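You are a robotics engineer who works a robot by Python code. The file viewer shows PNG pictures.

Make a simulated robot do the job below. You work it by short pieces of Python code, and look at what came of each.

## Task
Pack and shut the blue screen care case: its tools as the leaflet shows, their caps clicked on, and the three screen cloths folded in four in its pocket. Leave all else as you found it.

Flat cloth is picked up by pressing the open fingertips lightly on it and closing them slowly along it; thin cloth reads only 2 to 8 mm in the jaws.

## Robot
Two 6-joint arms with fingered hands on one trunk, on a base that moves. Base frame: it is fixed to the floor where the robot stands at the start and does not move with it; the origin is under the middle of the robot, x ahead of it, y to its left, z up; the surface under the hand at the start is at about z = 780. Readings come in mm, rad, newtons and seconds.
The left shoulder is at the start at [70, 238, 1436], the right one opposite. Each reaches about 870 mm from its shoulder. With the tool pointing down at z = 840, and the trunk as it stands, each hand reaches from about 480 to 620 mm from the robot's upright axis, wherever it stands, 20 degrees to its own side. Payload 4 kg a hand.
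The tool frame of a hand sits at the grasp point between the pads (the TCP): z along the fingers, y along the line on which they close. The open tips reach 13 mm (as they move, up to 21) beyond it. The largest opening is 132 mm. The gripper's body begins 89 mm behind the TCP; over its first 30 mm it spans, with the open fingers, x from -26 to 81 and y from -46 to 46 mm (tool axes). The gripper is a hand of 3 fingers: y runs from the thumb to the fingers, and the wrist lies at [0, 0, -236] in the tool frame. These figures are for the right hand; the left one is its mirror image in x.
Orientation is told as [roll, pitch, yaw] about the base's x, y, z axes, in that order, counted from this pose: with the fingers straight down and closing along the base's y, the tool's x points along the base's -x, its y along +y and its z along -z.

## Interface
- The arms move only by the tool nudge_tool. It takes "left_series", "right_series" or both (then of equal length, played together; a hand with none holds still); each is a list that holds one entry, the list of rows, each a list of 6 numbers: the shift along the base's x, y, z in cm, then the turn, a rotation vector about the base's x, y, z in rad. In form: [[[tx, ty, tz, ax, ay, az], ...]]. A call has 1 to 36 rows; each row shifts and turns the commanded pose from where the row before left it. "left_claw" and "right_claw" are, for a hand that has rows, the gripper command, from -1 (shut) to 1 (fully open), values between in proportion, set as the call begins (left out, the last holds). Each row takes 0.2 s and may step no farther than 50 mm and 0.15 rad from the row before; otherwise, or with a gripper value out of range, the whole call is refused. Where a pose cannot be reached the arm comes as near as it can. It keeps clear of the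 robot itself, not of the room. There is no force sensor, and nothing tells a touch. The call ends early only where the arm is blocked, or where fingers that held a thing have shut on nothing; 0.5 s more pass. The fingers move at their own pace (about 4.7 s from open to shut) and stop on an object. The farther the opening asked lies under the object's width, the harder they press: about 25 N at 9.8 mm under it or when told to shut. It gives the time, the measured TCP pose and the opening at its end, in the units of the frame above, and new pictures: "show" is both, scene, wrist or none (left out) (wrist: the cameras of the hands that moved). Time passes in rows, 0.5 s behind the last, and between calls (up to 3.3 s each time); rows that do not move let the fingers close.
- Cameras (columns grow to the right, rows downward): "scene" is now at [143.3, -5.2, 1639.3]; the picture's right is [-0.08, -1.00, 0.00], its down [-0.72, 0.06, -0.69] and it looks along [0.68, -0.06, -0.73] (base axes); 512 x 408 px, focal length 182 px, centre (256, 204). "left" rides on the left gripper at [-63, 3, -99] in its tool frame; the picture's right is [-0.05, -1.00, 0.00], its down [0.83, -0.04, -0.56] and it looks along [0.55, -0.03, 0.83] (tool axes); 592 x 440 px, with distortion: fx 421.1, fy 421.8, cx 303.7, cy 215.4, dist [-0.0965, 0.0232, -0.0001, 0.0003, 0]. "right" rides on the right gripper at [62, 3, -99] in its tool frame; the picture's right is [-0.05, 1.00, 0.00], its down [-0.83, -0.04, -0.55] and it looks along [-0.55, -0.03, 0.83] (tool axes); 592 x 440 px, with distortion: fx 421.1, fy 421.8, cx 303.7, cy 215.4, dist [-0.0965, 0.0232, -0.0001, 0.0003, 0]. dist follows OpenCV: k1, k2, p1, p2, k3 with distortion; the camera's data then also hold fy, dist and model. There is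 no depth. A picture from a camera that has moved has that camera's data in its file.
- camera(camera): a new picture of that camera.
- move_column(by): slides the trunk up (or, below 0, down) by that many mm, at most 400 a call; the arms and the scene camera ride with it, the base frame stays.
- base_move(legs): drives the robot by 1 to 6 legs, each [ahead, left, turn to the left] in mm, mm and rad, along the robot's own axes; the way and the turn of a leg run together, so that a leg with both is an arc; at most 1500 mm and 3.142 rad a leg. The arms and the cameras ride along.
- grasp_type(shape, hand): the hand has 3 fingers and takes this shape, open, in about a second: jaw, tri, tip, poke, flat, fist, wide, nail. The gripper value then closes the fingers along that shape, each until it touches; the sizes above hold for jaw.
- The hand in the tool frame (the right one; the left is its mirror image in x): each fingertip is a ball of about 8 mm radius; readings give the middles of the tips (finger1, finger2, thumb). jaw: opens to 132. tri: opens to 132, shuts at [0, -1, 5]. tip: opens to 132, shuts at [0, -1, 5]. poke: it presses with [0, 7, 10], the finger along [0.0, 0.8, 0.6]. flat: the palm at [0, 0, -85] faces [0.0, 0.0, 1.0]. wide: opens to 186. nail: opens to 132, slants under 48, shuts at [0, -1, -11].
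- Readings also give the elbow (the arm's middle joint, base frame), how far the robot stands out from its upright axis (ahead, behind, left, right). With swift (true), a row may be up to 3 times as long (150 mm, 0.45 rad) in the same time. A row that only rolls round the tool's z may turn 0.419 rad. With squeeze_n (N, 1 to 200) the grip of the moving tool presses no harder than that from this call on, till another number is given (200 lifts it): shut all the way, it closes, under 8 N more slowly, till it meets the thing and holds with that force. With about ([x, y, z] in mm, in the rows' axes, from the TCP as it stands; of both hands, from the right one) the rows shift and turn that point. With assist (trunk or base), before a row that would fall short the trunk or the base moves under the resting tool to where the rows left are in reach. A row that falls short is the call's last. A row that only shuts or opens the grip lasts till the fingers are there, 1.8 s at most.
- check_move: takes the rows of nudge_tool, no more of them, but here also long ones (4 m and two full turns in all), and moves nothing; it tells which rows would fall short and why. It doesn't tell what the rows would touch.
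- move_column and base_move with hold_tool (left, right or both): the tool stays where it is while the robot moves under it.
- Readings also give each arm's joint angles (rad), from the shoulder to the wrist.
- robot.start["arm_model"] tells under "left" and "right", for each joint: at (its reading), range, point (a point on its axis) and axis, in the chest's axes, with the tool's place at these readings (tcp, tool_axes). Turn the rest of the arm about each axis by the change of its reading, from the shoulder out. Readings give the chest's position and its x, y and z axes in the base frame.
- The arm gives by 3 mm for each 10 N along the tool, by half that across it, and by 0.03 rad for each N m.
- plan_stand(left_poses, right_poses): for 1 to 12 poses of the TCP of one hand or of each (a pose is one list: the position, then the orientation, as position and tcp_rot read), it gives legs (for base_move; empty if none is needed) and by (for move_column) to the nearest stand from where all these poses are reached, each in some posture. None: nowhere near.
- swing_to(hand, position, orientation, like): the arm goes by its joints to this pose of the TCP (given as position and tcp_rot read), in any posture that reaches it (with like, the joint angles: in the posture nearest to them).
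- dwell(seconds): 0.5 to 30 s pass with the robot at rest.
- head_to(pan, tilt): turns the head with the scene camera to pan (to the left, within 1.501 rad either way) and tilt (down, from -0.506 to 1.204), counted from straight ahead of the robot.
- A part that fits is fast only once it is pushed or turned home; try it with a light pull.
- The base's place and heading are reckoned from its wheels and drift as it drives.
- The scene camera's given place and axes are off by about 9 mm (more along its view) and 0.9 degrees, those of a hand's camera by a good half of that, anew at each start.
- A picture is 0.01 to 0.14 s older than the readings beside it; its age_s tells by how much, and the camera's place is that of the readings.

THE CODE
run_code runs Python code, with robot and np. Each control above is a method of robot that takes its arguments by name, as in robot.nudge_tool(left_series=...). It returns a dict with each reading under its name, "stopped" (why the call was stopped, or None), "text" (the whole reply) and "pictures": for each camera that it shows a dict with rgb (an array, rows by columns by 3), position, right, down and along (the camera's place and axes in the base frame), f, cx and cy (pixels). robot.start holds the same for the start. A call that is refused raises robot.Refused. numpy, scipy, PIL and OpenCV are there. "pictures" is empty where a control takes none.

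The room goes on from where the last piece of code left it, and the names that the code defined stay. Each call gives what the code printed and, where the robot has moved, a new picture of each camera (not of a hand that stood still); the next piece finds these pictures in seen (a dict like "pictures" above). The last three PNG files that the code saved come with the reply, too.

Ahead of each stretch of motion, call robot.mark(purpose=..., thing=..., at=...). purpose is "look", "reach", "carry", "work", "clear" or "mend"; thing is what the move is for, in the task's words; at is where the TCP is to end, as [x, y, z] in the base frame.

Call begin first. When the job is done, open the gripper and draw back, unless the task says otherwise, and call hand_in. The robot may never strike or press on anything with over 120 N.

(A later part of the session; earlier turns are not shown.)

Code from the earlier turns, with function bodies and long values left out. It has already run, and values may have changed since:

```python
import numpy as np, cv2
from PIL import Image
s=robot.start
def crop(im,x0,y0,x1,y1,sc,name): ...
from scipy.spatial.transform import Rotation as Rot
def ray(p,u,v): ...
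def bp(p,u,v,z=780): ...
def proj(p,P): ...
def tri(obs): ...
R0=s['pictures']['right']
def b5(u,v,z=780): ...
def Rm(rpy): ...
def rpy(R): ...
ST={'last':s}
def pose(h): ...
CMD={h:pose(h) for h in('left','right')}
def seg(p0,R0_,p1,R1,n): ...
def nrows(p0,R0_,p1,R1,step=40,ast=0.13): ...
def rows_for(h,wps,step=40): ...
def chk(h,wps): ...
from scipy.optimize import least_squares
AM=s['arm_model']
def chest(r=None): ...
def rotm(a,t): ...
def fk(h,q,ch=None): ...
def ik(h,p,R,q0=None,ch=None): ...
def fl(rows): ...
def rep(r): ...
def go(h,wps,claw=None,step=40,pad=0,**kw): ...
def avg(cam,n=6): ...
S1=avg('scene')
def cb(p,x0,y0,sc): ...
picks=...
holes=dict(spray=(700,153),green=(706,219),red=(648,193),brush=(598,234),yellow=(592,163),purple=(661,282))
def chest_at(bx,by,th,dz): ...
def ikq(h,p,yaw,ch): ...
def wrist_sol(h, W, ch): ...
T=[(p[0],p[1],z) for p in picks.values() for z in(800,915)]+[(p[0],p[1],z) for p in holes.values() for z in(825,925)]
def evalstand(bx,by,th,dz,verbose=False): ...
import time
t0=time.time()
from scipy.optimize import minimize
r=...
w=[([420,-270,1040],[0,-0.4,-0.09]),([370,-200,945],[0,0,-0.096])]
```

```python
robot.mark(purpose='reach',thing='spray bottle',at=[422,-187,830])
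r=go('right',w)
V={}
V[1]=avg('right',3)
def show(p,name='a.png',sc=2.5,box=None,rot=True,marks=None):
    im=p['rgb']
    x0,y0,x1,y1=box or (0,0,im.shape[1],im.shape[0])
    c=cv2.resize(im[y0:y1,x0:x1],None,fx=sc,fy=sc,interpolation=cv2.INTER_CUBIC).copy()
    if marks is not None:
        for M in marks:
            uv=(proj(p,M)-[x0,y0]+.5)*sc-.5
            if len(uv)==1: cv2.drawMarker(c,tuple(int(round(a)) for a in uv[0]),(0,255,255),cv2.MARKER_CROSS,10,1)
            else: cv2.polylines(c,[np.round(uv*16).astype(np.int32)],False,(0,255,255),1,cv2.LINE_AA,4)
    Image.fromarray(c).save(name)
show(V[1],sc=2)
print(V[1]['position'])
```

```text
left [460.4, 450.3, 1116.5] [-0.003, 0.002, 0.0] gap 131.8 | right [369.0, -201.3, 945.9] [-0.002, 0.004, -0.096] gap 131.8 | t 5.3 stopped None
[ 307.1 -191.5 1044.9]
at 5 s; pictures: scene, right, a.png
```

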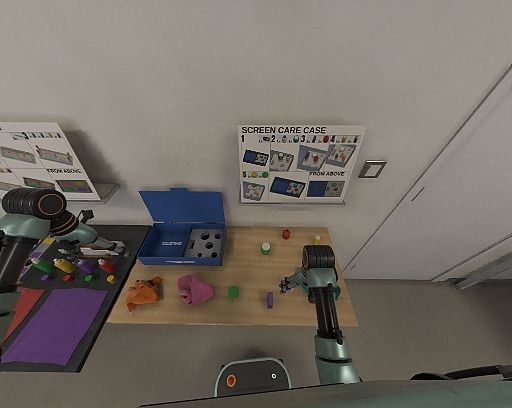

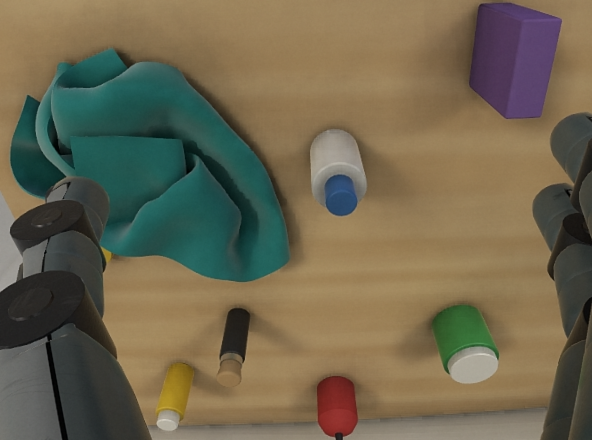

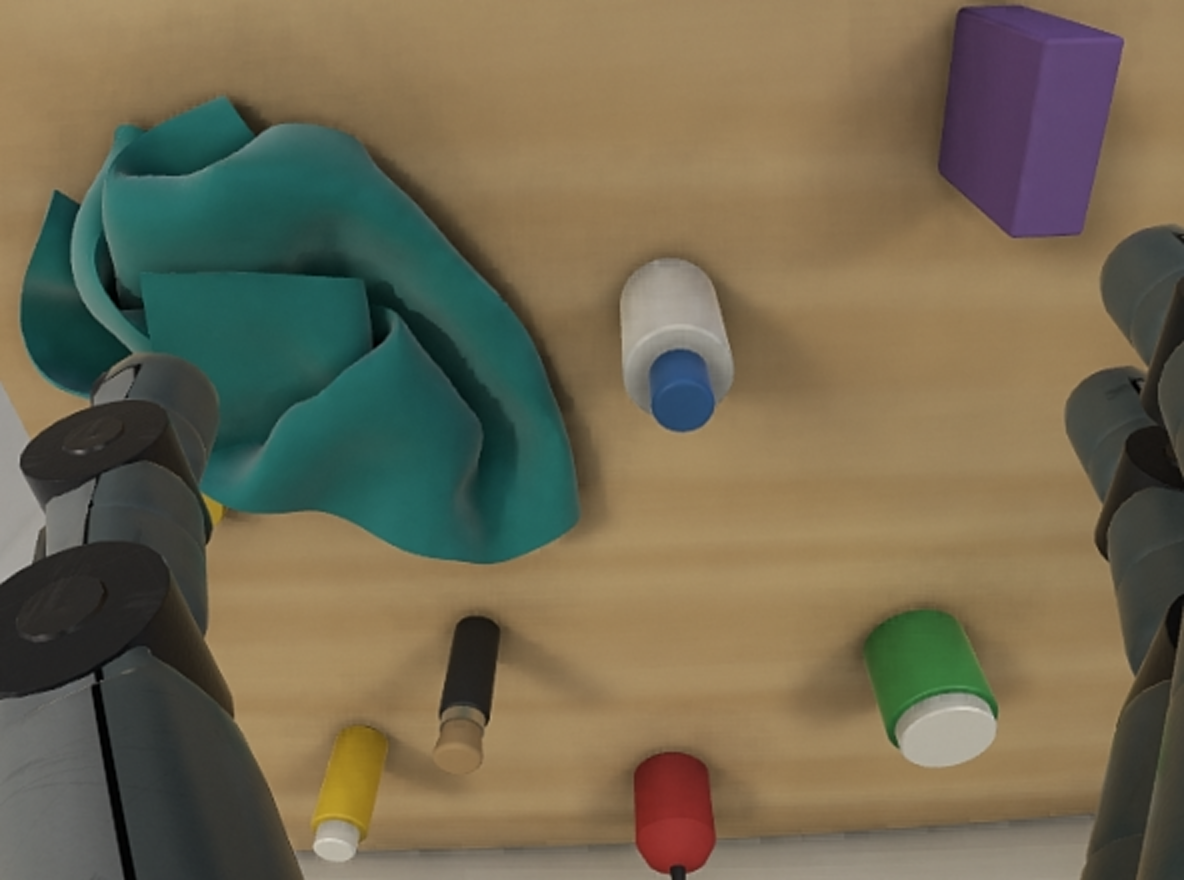

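```python
def h2(u,v,sc=2,x0=0,y0=0): return (x0+(u+.5)/sc-.5,y0+(v+.5)/sc-.5)
print('greentop',tri([(R0,253,47),(V[1],*h2(947,732))]))
print('spraytop',tri([(S1,*h2(650,548,9,220,220)),(V[1],*h2(684,405))]))
print('brushtop',tri([(S1,*h2(780,265,9,220,220)),(V[1],*h2(458,755))]))
print('purple top near right',tri([(S1,*h2(475,765,9,220,220)),(V[1],*h2(1045,42))]))
def tips(h,r=None):
    r=r or ST['last'];p=np.array(r[h+'_position']);R=Rm(r[h+'_tcp_rot']);return p+np.array(r[h+'_fingertips'])@R.T
def circ(c,rad,n=48): 
    t=np.linspace(0,2*np.pi,n);return np.array(c)+np.stack([rad*np.cos(t),rad*np.sin(t),0*t],1)
def ball(p,c,rad=8):
    d=c-p['position'];d/=np.linalg.norm(d);a=np.cross(d,[1,0,0.]);a/=np.linalg.norm(a);b=np.cross(d,a);t=np.linspace(0,2*np.pi,40)
    return c+rad*(np.outer(np.cos(t),a)+np.outer(np.sin(t),b))
show(V[1],sc=2.5,marks=[ball(V[1],c) for c in tips('right')])
show(R0,'b.png',sc=4,box=(0,0,320,220))
```

```text
greentop (array([621.54, -96.01, 827.68]), [2.1, 2.1])
spraytop (array([ 425.86, -187.12,  852.  ]), [3.0, 3.0])
brushtop (array([ 561.78, -284.95,  858.59]), [0.0, 0.0])
purple top near right (array([348.52, -90.88, 826.97]), [3.7, 3.7])
at 5 s; pictures: a.png, b.png
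```

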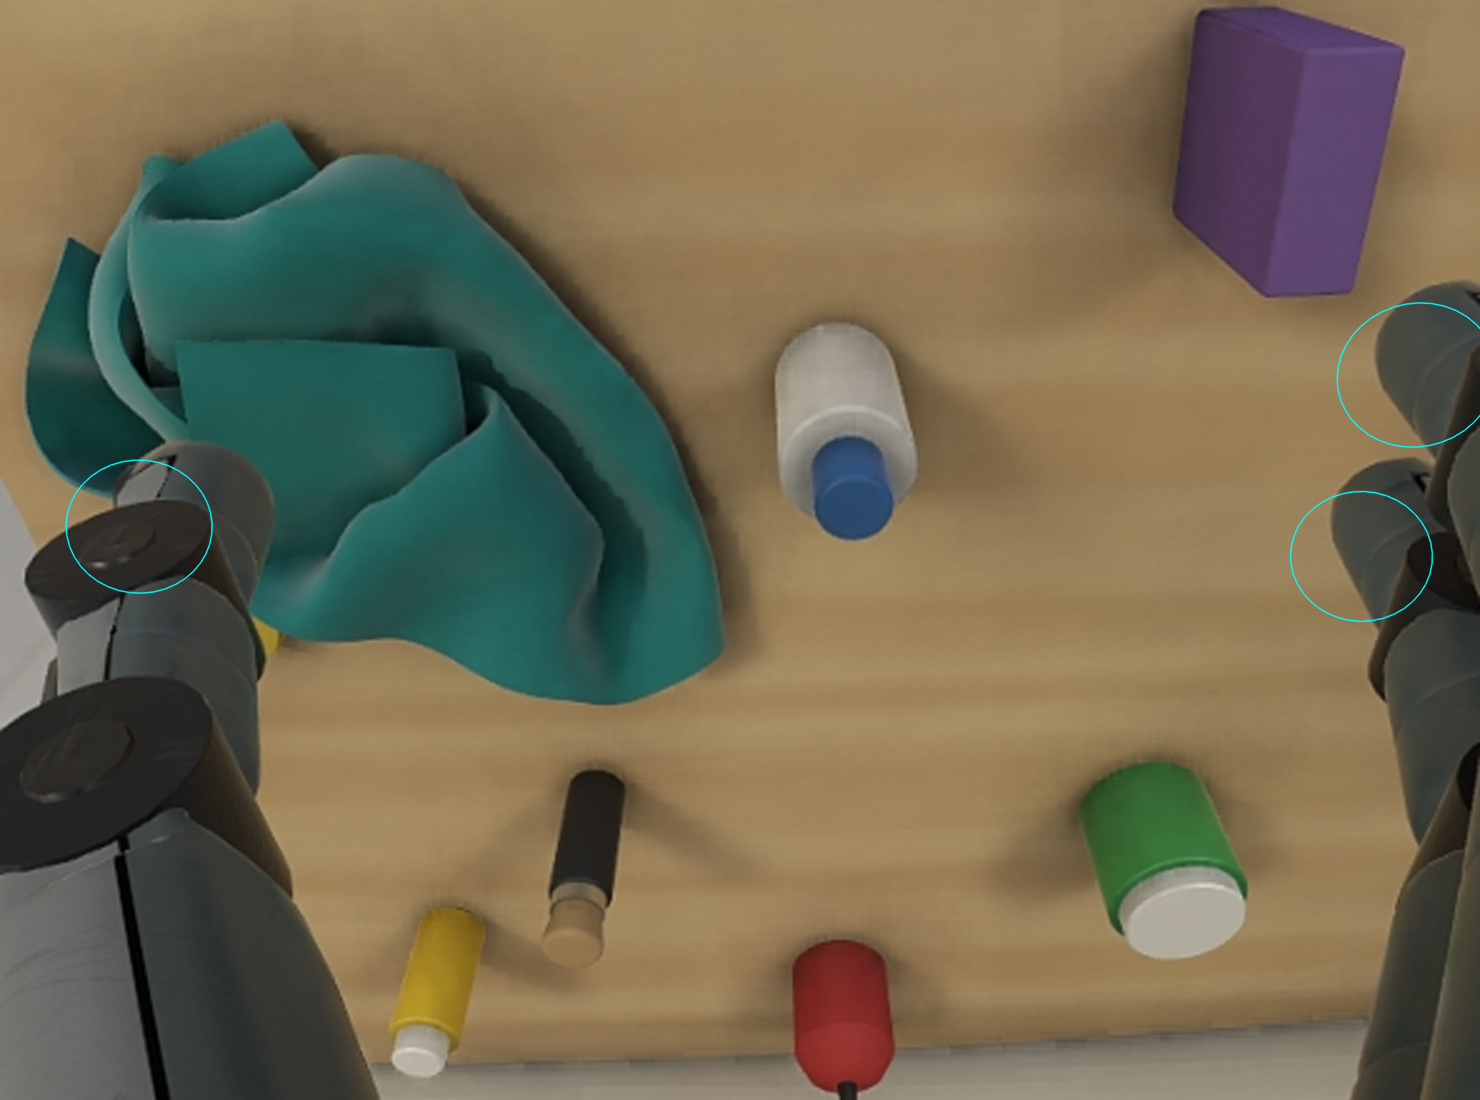

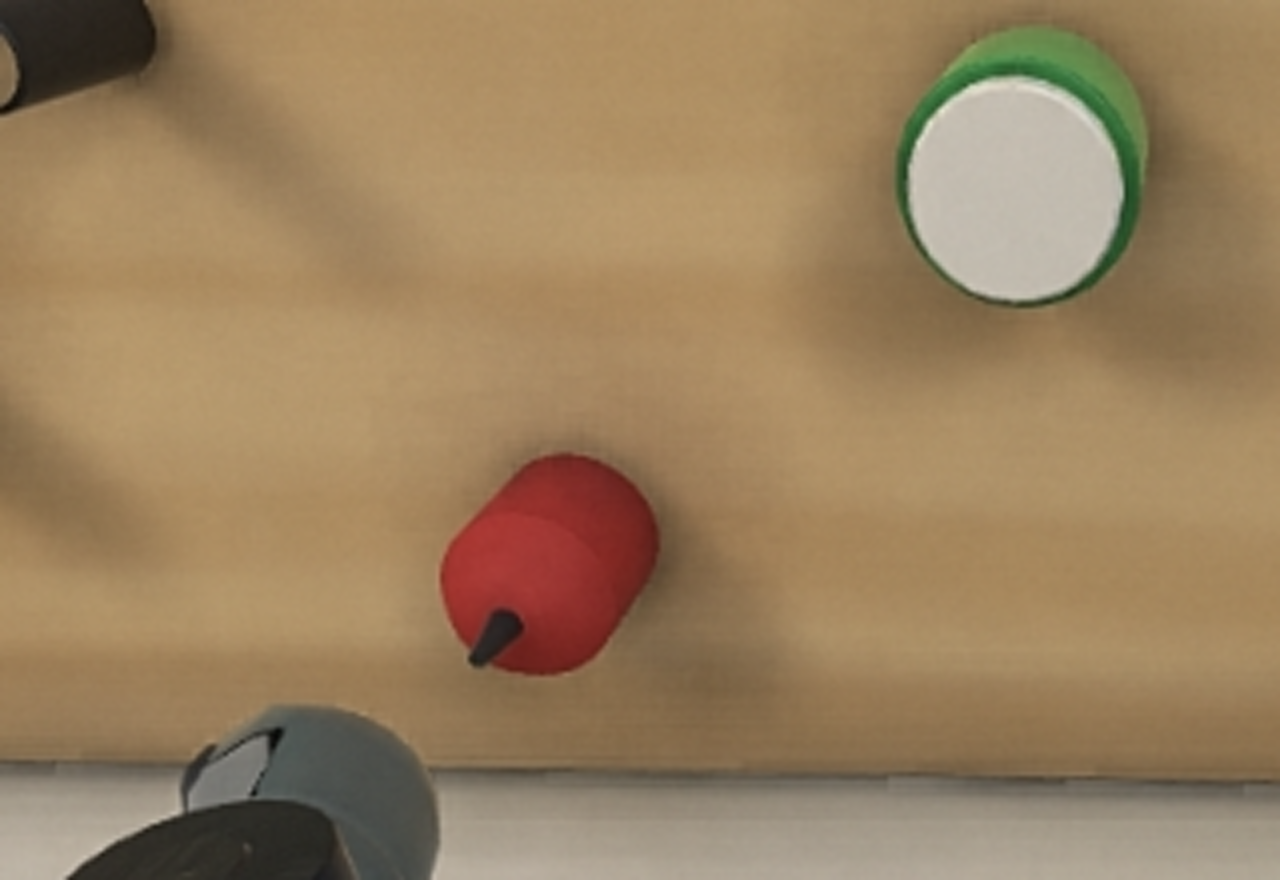

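```python
def G(g): return g/66-1
RR={0:s,1:ST['last']}
V[0]=R0
r=go('right',[([412,-192,885],None,10)],claw=G(62),pad=3)
V[2]=avg('right',3);RR[2]=robot.camera(camera='right') if False else r
print(r['right_fingertips'])
show(V[2],sc=2.5,marks=[ball(V[2],c) for c in tips('right')])
rr=robot.camera(camera='right');print(rr.keys())
```

```text
left [460.2, 450.0, 1116.8] [-0.002, 0.002, 0.0] gap 131.8 | right [410.0, -193.8, 885.8] [-0.002, 0.004, -0.096] gap 62.4 | t 7.6 stopped None
[[11.6, 39.7, 4.7], [-11.9, 38.7, 5.4], [0.1, -41.1, 4.4]]
dict_keys(['stopped', 'text', 'taken', 'pictures'])
at 8 s; pictures: scene, right, a.png
```

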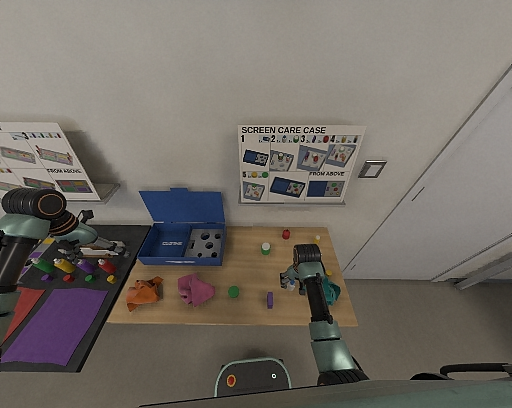

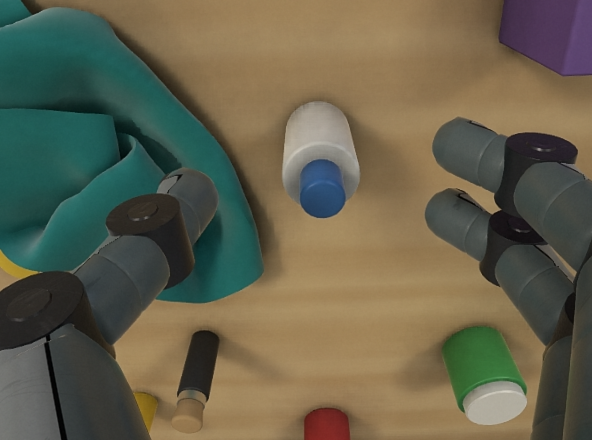

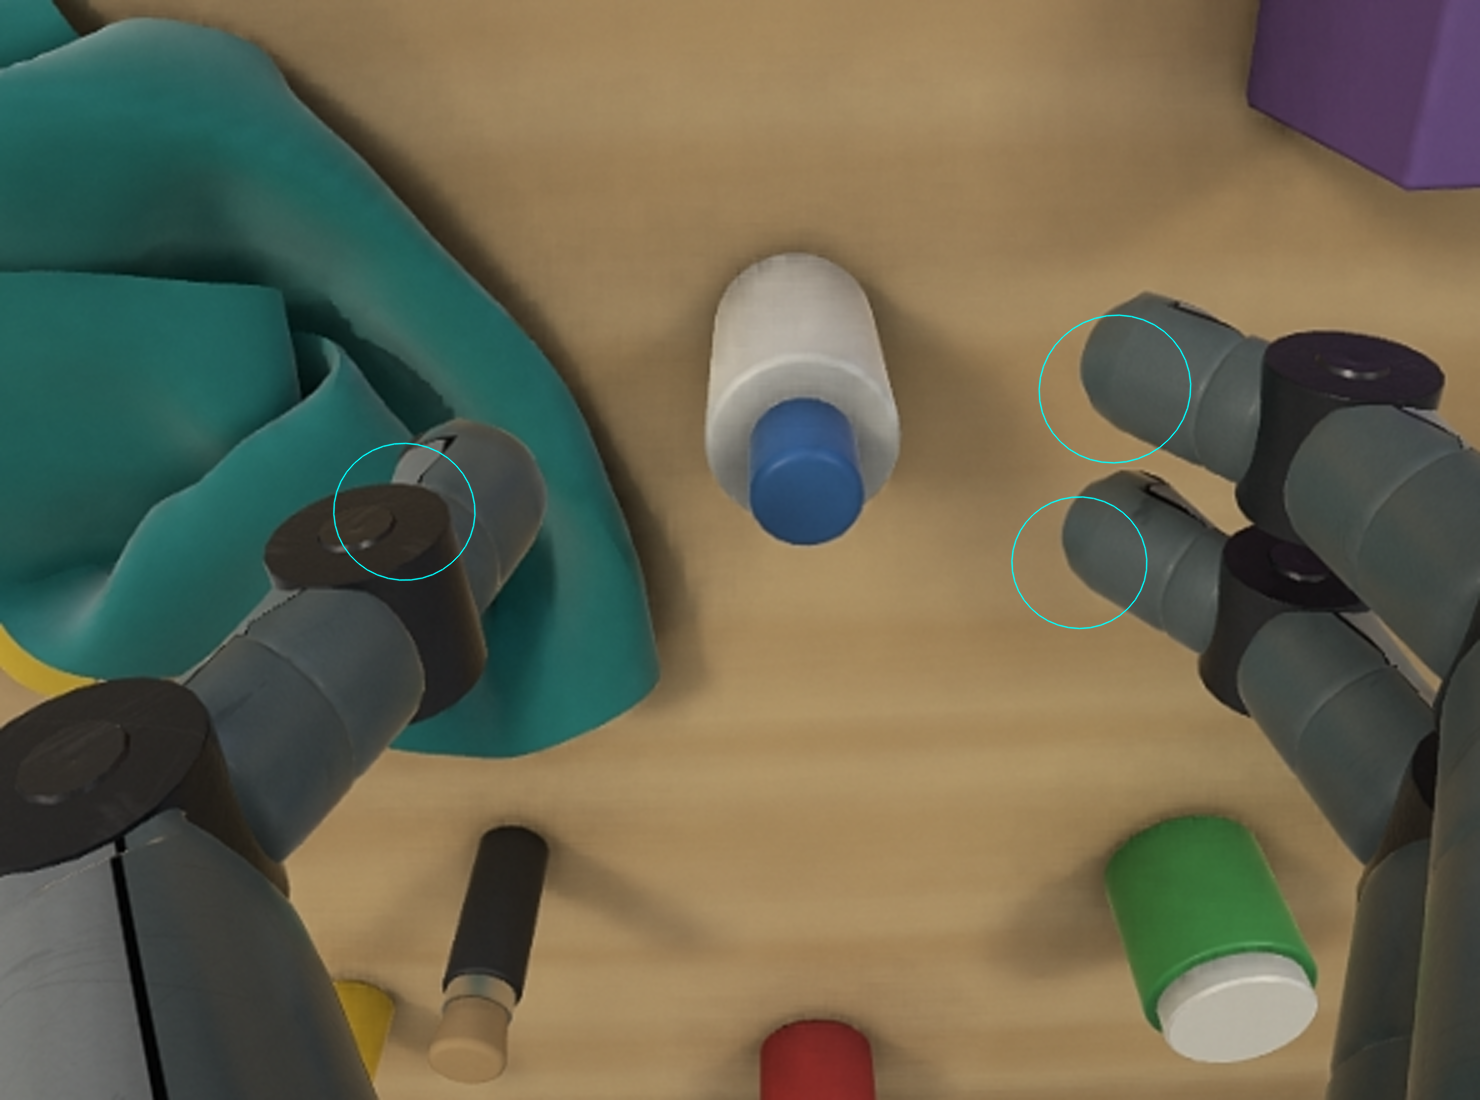

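```python
CAL={'right':np.zeros(6),'left':np.zeros(6),'scene':np.zeros(6)}
def cal(p,c):
    q=dict(p);M=np.stack([p['right'],p['down'],p['along']],1).astype(float)
    q['position']=np.array(p['position'])+M@c[:3];M=M@Rot.from_rotvec(c[3:]).as_matrix()
    q['right'],q['down'],q['along']=M.T;return q
P25=lambda u,v:h2(u,v,2.5)
obs=[('gt',0,*h2(1015,189,4)),('gt',1,*P25(1185,921)),('gt',2,*P25(1240,1019)),
('st',1,*P25(853,505)),('st',2,*P25(807,495)),
('bt',1,*P25(573,945)),('bt',2,*P25(468,1060)),
('p1',1,*P25(1268,296)),('p1',2,*P25(1410,189)),('p2',1,*P25(1173,213)),('p2',2,*P25(1247,103)),
('c1',1,*P25(454,350)),('c1',2,*P25(281,291)),('c2',1,*P25(724,652)),('c2',2,*P25(659,680))]
tipobs=[(1,0,*P25(1462,360)),(1,1,*P25(1410,529)),(1,2,*P25(193,514)),(2,0,*P25(1155,365)),(2,1,*P25(1130,538)),(2,2,*P25(472,492))]
names=sorted({o[0] for o in obs})
X0=np.array([tri([(V[o[1]],o[2],o[3]) for o in obs if o[0]==n])[0] for n in names])
def res(x):
    c=x[:6];X=x[6:].reshape(-1,3);r=list(c[:3]/4)+list(c[3:]/0.007)
    for n,k,u,v in obs: r+=list((proj(cal(V[k],c),X[names.index(n)])[0]-[u,v])/1.0)
    for k,i,u,v in tipobs: r+=list((proj(cal(V[k],c),tips('right',RR[k])[i])[0]-[u,v])/3)
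    return np.array(r)
o=least_squares(res,np.r_[np.zeros(6),X0.ravel()])
np.set_printoptions(precision=3,suppress=True)
print(o.x[:6]);np.set_printoptions(precision=1,suppress=True)
for n,X in zip(names,o.x[6:].reshape(-1,3)):print(n,X)
print(o.fun)
CAL['right']=o.x[:6]
```

```text
[-6.402  2.044 -1.207 -0.002 -0.001  0.009]
bt [ 577.8 -298.3  849.8]
c1 [ 404.4 -294.6  790.9]
c2 [ 523.3 -243.6  781.2]
gt [ 622.7 -102.7  832.4]
p1 [ 400.9 -103.   837.4]
p2 [ 400.8 -103.4  777.6]
st [ 436.7 -196.3  841.4]
[-1.6  0.5 -0.3 -0.2 -0.2  1.3  0.4 -0.2 -0.2  0.1 -0.2  0.1 -0.   0.
  0.  -0.   0.4  0.4 -0.3 -0.3  0.2  0.3 -0.1 -0.2  0.2  0.1 -0.2 -0.1
 -0.1  0.2  0.  -0.1 -0.4 -0.8  0.3  0.7 -0.2 -1.1 -0.8  0.4  0.6 -0.2
  1.5  0.3 -0.3  0.3 -1.2  0.4]
at 8 s; pictures: none, as the robot has not moved
```

```python
from scipy.ndimage import map_coordinates,gaussian_filter
def CV(k,h='right'): return cal(V[k],CAL[h])
def arc(c,rad,a0,a1,n=14):
    t=np.radians(np.linspace(a0,a1,n));return np.array(c)+np.stack([rad*np.cos(t),rad*np.sin(t),0*t],1)
def side(p,xy,rad,z0,z1,sg,n=8):
    d=np.array(xy)-p['position'][:2];L=np.linalg.norm(d);a=np.arctan2(d[1],d[0])+sg*(np.pi/2+np.arcsin(min(1,rad/L)))
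    return np.array([[xy[0]+rad*np.cos(a),xy[1]+rad*np.sin(a),z] for z in np.linspace(z0,z1,n)])
def azim(p,xy): d=np.array(xy)-p['position'][:2];return np.degrees(np.arctan2(d[1],d[0]))
def normals(uv):
    t=np.gradient(uv,axis=0);t/=np.linalg.norm(t,axis=1)[:,None]+1e-9;return np.stack([-t[:,1],t[:,0]],1)
def findedge(p,uv,w):
    if '_g' not in p or p['_g'] is None: p['_g']=gaussian_filter(np.sqrt(p['rgb'].astype(float)+4)*16,(0.6,0.6,0))
    n=normals(uv);ss=np.arange(-w-.5,w+.51,0.25);pts=uv[:,None]+ss[None,:,None]*n[:,None]
    val=np.stack([map_coordinates(p['_g'][...,c],[pts[...,1],pts[...,0]],order=1,mode='nearest') for c in range(3)],-1)
    g=np.linalg.norm(val[:,4:]-val[:,:-4],axis=-1);sm=ss[2:-2]
    g=gaussian_filter(g,(0,1.0));i=(g*np.exp(-.5*(sm/(1.5*w))**2)).argmax(1)
    ok=(uv[:,0]>2)&(uv[:,0]<p['rgb'].shape[1]-3)&(uv[:,1]>2)&(uv[:,1]<p['rgb'].shape[0]-3)
    gm=g[np.arange(len(i)),i]
    return uv+sm[i][:,None]*n,n,ok*np.clip(gm/10,0,1)
def efit(model,x0,sig,ws=(5,3,2,1.5),prior=None):
    # model(x)-> list of (picture, Nx3 curve)
    x=np.array(x0,float);x0=np.array(x0 if prior is None else prior,float);sig=np.array(sig,float)
    for w in ws:
        E=[findedge(p,proj(p,c),w) for p,c in model(x)]
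        def f(y): return np.concatenate([((proj(p,c)-e[0])*e[1]).sum(1)*e[2]/0.7 for (p,c),e in zip(model(y),E)]+[(y-x0)/sig])
        o=least_squares(f,x,loss='soft_l1',x_scale=sig);x=o.x
    print('rms',round(float(np.sqrt(np.mean(o.fun**2))),2));return x
ZT=778.
def prep(p):
    p['_g']=gaussian_filter(np.sqrt(p['rgb'].astype(float)+4)*16,(0.6,0.6,0));return p
for k in V: prep(V[k])
def cylcurves(p,xy,r,z0,z1,bottom=True,top=True,sides=True,toprange=70):
    a=azim(p,xy);L=[]
    if bottom:L.append((p,arc([*xy,z0],r,a+110,a+250)))
    if top:L.append((p,arc([*xy,z1],r,a-toprange,a+toprange)))
    if sides:L+=[(p,side(p,xy,r,z0+2,z1-2,sg)) for sg in(1,-1)]
    return L
def mspray(x):
    L=[]
    for k in(1,2):
        p=CV(k);L+=cylcurves(p,x[:2],x[2],x[3],x[4],top=False)+[(p,arc([*x[:2],x[4]],x[2],azim(p,x[:2])+120,azim(p,x[:2])+240))]+cylcurves(p,x[:2],x[5],x[4],x[6])
    return L
x=efit(mspray,[436.7,-196.3,15,778,826,7.5,841],[5,5,3,5,5,3,5]);print(x)
def over(L,p,name='a.png',sc=3,box=None): show(p,name,sc,box,marks=[c for q,c in L if q['rgb'] is p['rgb']])
over(mspray(x),CV(2),sc=5,box=(230,80,420,240))
```

```text
rms 0.82
[ 433.9 -196.3   16.5  779.1  830.     8.8  846.6]
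at 8 s; pictures: a.png
```

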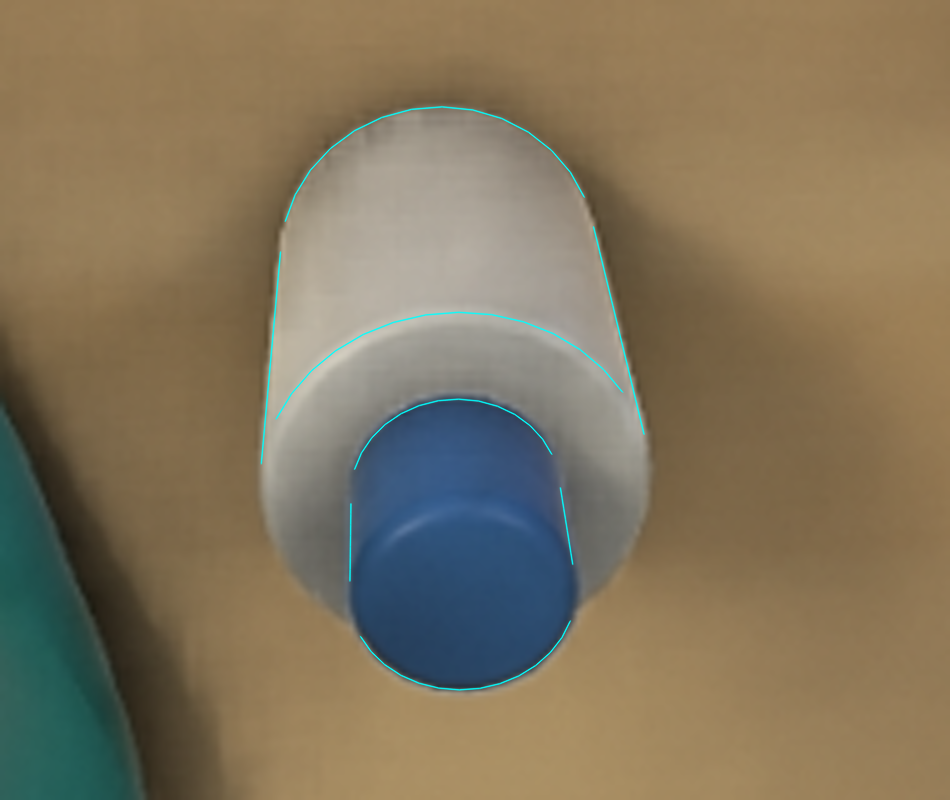

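```python
def totool(k,u,v,xt,h='right'):
    o,d=ray(CV(k,h),u,v);p=np.array(RR[k][h+'_position']);R=Rm(RR[k][h+'_tcp_rot']);o=R.T@(o-p);d=R.T@d
    return o+d*(xt-o[0])/d[0]
for n,k,u,v,xt in [('th k1',2,350,530,11),('th k1 out',2,265,550,11),('th k1 in',2,447,520,11),('th k2',2,75,762,13),('th k2 in',2,212,720,13),('f1 k1',2,1355,365,22),('f1 k1 out',2,1443,378,22),('f1 k1 in',2,1265,358,22),('th k1 open',1,118,543,11),('th k2 open',1,75,762,13)]:
    print(n,totool(k,*P25(u,v),xt))
```

```text
th k1 [ 11.  -44.  -19.3]
th k1 out [ 11.  -51.4 -21.9]
th k1 in [ 11.  -34.8 -18.4]
th k2 [ 13.  -53.5 -50.8]
th k2 in [ 13.  -44.9 -46.9]
f1 k1 [ 22.   47.7 -18.1]
f1 k1 out [ 22.   54.  -21.3]
f1 k1 in [ 22.   40.4 -15.9]
th k1 open [ 11.  -67.6 -19.6]
th k2 open [ 13.  -53.5 -51.1]
at 8 s; pictures: none, as the robot has not moved
```

```python
def go(h,wps,claw=None,step=40,pad=0,**kw):
    CMD[h]=pose(h)
    rows,end=rows_for(h,wps,step)
    rows+=[[0]*6]*pad
    a={h+'_series':fl(rows)}
    if claw is not None:a[h+'_claw']=float(claw)
    r=robot.nudge_tool(**a,**kw);rep(r)
    return r
def snap(h='right',n=3):
    k=max(V)+1;V[k]=prep(avg(h,n));RR[k]=ST['last'];V[k]['hand']=h;return k
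YT=-0.096
r=go('right',[([432,-197.5,868],[0,0,YT],15),([433.8,-197.8,846.5],None,11)],claw=G(38),pad=1)
k=snap();print(k,r['right_fingertips'])
def mspray(x):
    L=[]
    for k in(1,2,3):
        p=CV(k);L+=cylcurves(p,x[:2],x[2],x[3],x[4],top=False,sides=k<3)+cylcurves(p,x[:2],x[5],x[4],x[6])
    return L
x=np.array([433.9,-196.3,16.5,779.1,830,8.8,846.6])
show(CV(k),sc=4,box=(170,60,490,290),marks=[c for q,c in mspray(x) if q['rgb'] is V[k]['rgb']]+[ball(CV(k),c) for c in tips('right')])
```

```text
left [460.5, 450.1, 1116.6] [-0.002, 0.002, 0.0] gap 131.8 | right [434.4, -197.7, 846.1] [-0.004, -0.003, -0.096] gap 37.4 | t 9.1 stopped None
3 [[11.9, 27.5, 4.4], [-11.5, 26.5, 4.7], [-0.1, -27.9, 4.3]]
at 9 s; pictures: scene, right, a.png
```

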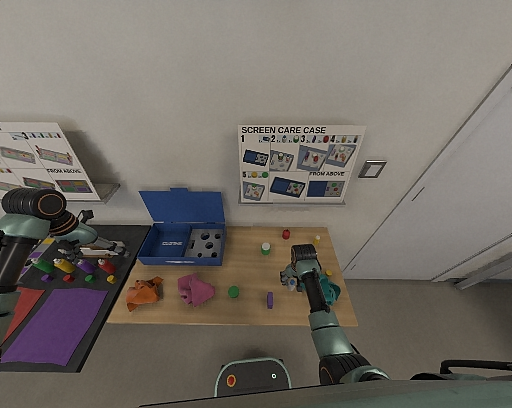

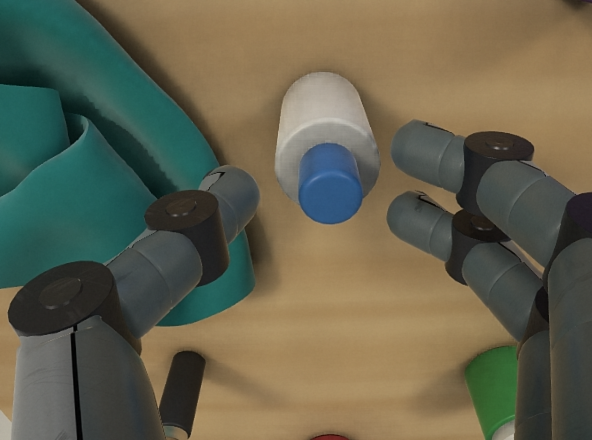

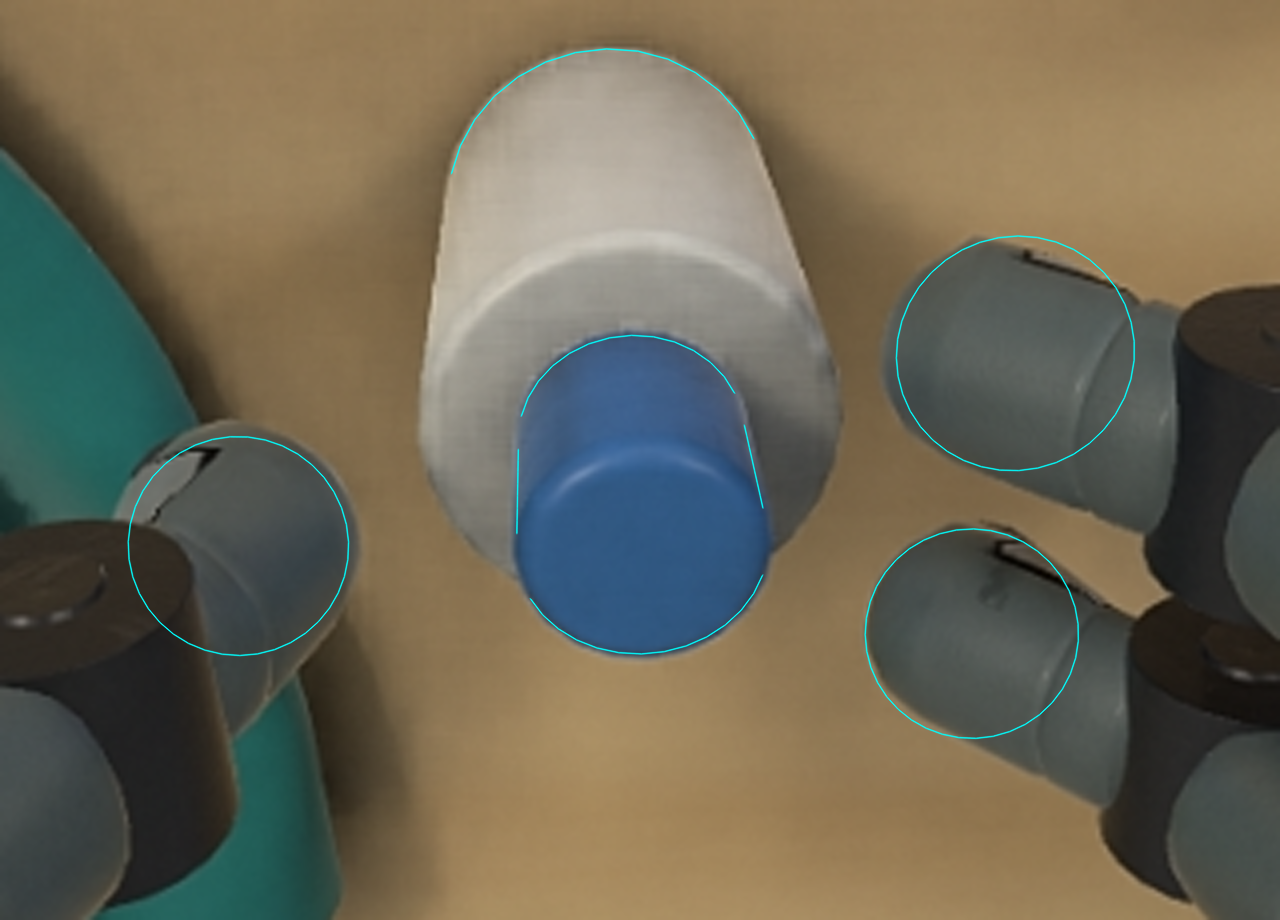

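```python
def grip(h,g,n=None,rows=1):
    kw={} if n is None else dict(squeeze_n=n)
    r=robot.nudge_tool(**{h+'_series':[[[0.]*6]*rows],h+'_claw':float(g)},**kw);rep(r);print(r[h+'_fingertips']);return r
r=grip('right',-1,10)
k=snap()
show(CV(k),sc=4,box=(170,60,490,290),marks=[c for q,c in mspray(x) if q['rgb'] is V[3]['rgb']])
robot.mark(purpose='carry',thing='spray bottle',at=[700,153,850])
r=go('right',[([434,-198,862],[0,0,YT],16),([436,-190,950],[0,0,-0.3],35)])
print(r['right_fingertips']);k=snap()
```

```text
left [460.4, 449.9, 1116.7] [-0.003, 0.002, 0.0] gap 131.8 | right [433.9, -197.8, 846.5] [-0.004, -0.003, -0.096] gap 9.6 | t 11.2 stopped None
[[11.5, 13.9, 5.1], [-12.2, 6.0, 4.0], [-0.5, -14.2, 3.8]]
left [460.7, 450.2, 1116.5] [-0.003, 0.002, 0.0] gap 131.8 | right [436.3, -189.1, 949.9] [0.005, -0.002, -0.302] gap 7.0 | t 12.5 stopped None
[[11.5, 13.9, 5.1], [-12.1, 3.7, 3.7], [0.2, -13.2, 4.3]]
at 12 s; pictures: scene, right, a.png
```

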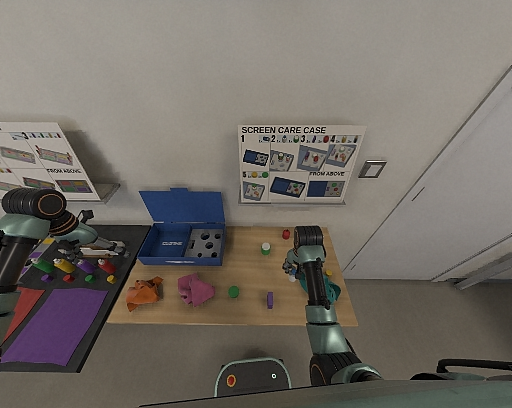

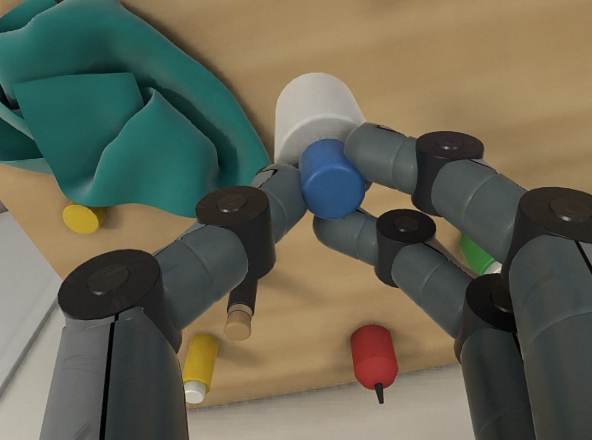

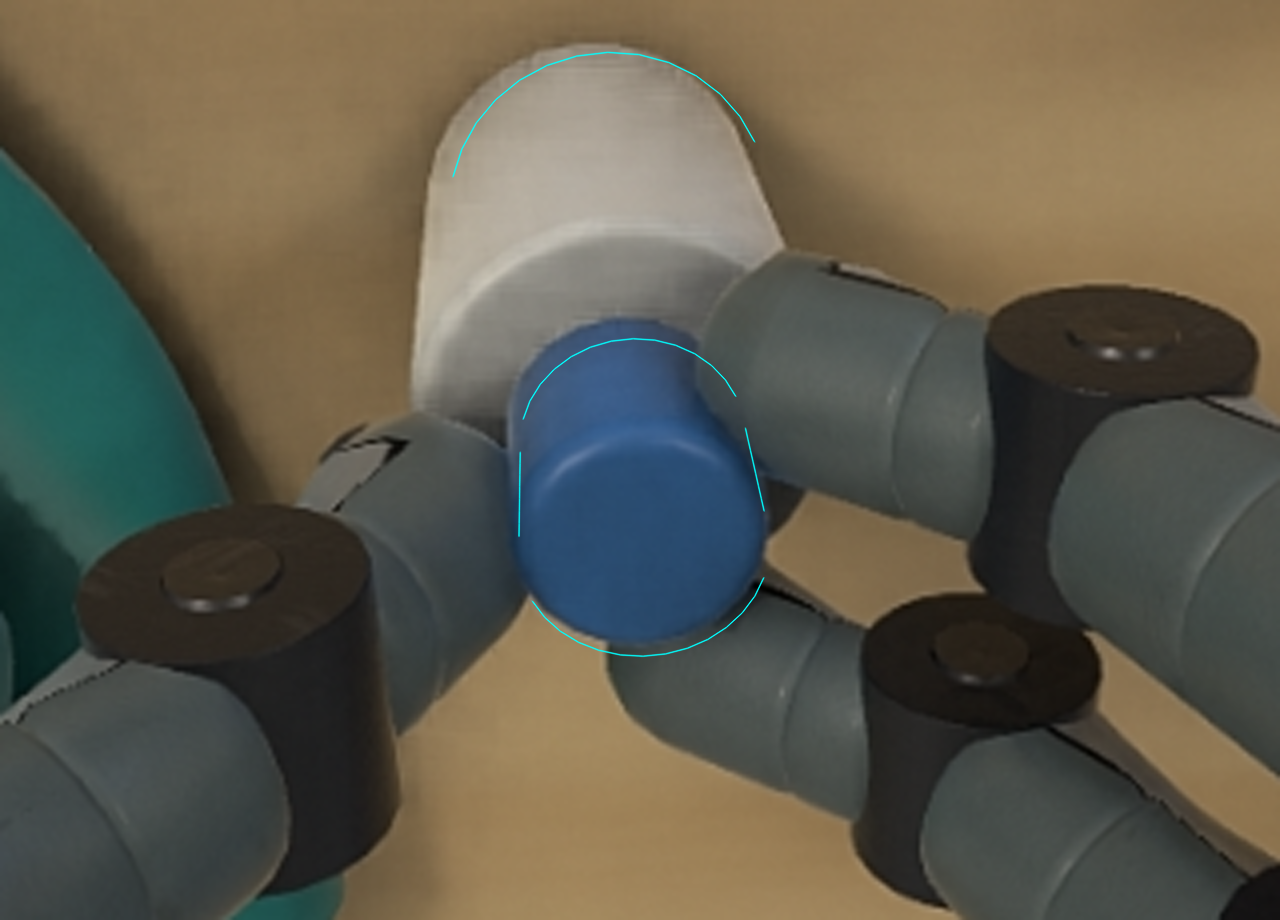

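```python
r=robot.base_move(legs=[[139,135,0.327]]);rep(r);print(r['text'])
k=snap();S2=avg('scene')
show(S2,'b.png',sc=5,box=(130,170,400,370))
```

```text
left [405.6, 731.6, 1116.3] [-0.003, 0.002, 0.328] gap 131.8 | right [588.8, 118.5, 949.7] [0.003, -0.004, 0.028] gap 7.0 | t 14.7 stopped None
clock: 14.7
left_position: [405.6, 731.6, 1116.3]
left_tcp_rot: [-0.003, 0.002, 0.328]
left_finger_gap: 131.8
left_shape: jaw
left_fingertips: [[-11.8, 74.6, 5.1], [11.8, 73.7, 5.3], [-0.2, -75.2, 4.0]]
left_joint angles: [0.307, 0.826, 0.0, 1.772, 0.887, -2.009, 1.733]
left_elbow: [116.9, 658.0, 1238.0]
right_position: [588.8, 118.5, 949.7]
right_tcp_rot: [0.003, -0.004, 0.028]
right_finger_gap: 7.0
right_shape: jaw
right_fingertips: [[12.5, 12.6, 5.7], [-12.1, 3.7, 3.7], [0.1, -14.4, 3.7]]
right_joint angles: [0.072, -0.166, 0.0, 1.801, -0.169, -1.862, -1.307]
right_elbow: [290.0, 21.0, 1123.0]
trunk travel left (down, up): [-882.0, 58.0]
robot x, y, heading: [111.6, 156.0, 0.33]
stands out: [550.0, 260.0, 550.0, 300.0]
chest position: [117.4, 160.0, 1435.7]
chest axes: [[0.9465, 0.3227, -0.0027], [-0.3227, 0.9465, -0.0016], [0.002, 0.0024, 1.0]]
head pan, tilt: [-0.084, 0.812]
at 15 s; pictures: scene, right, left, b.png
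```

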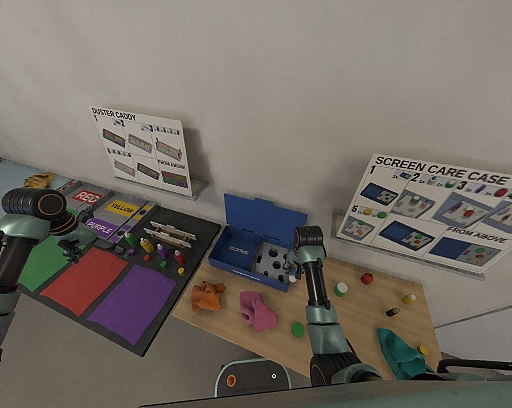

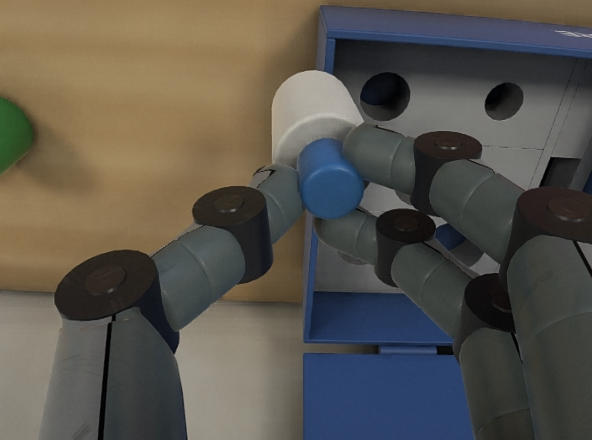

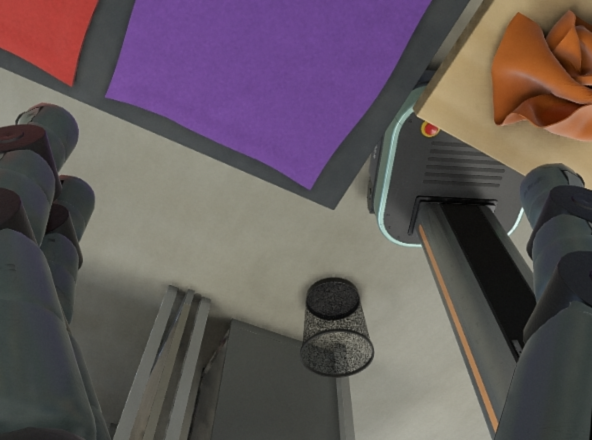

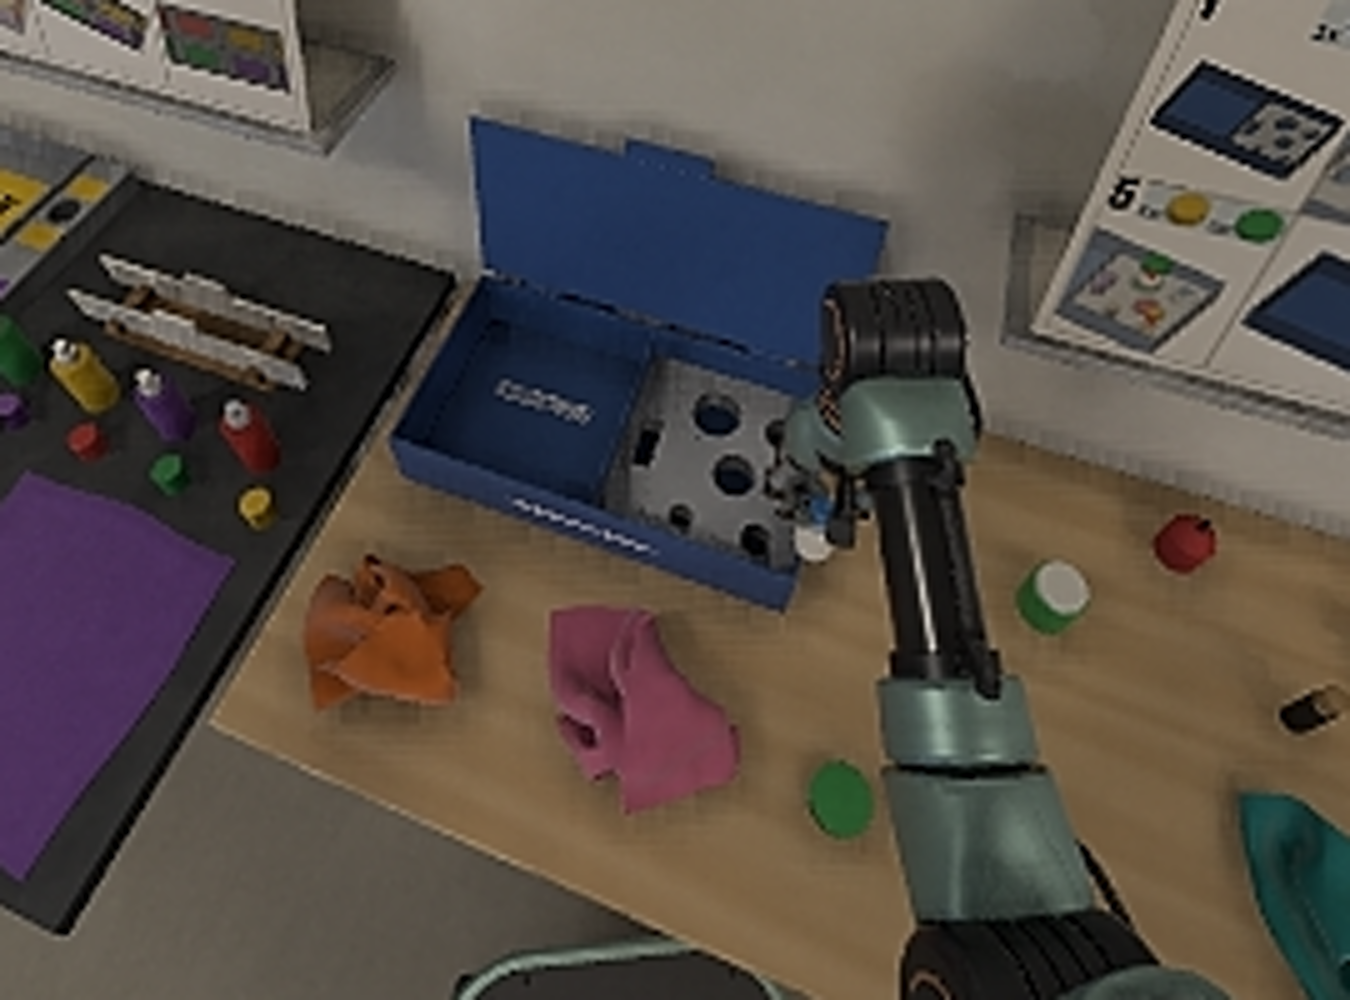

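```python
print(k)
im=V[k]['rgb']
def showb(p,name='a.png',sc=2.5,box=None,marks=None,gam=0.6):
    q=dict(p);q['rgb']=(255*(p['rgb']/255.)**gam).astype(np.uint8);show(q,name,sc,box,marks=marks)
showb(V[k],sc=4,box=(280,0,592,220),gam=0.7)
showb(V[k],'b.png',sc=4,box=(280,220,592,440),gam=0.7)
```

```text
6
at 15 s; pictures: a.png, b.png
```

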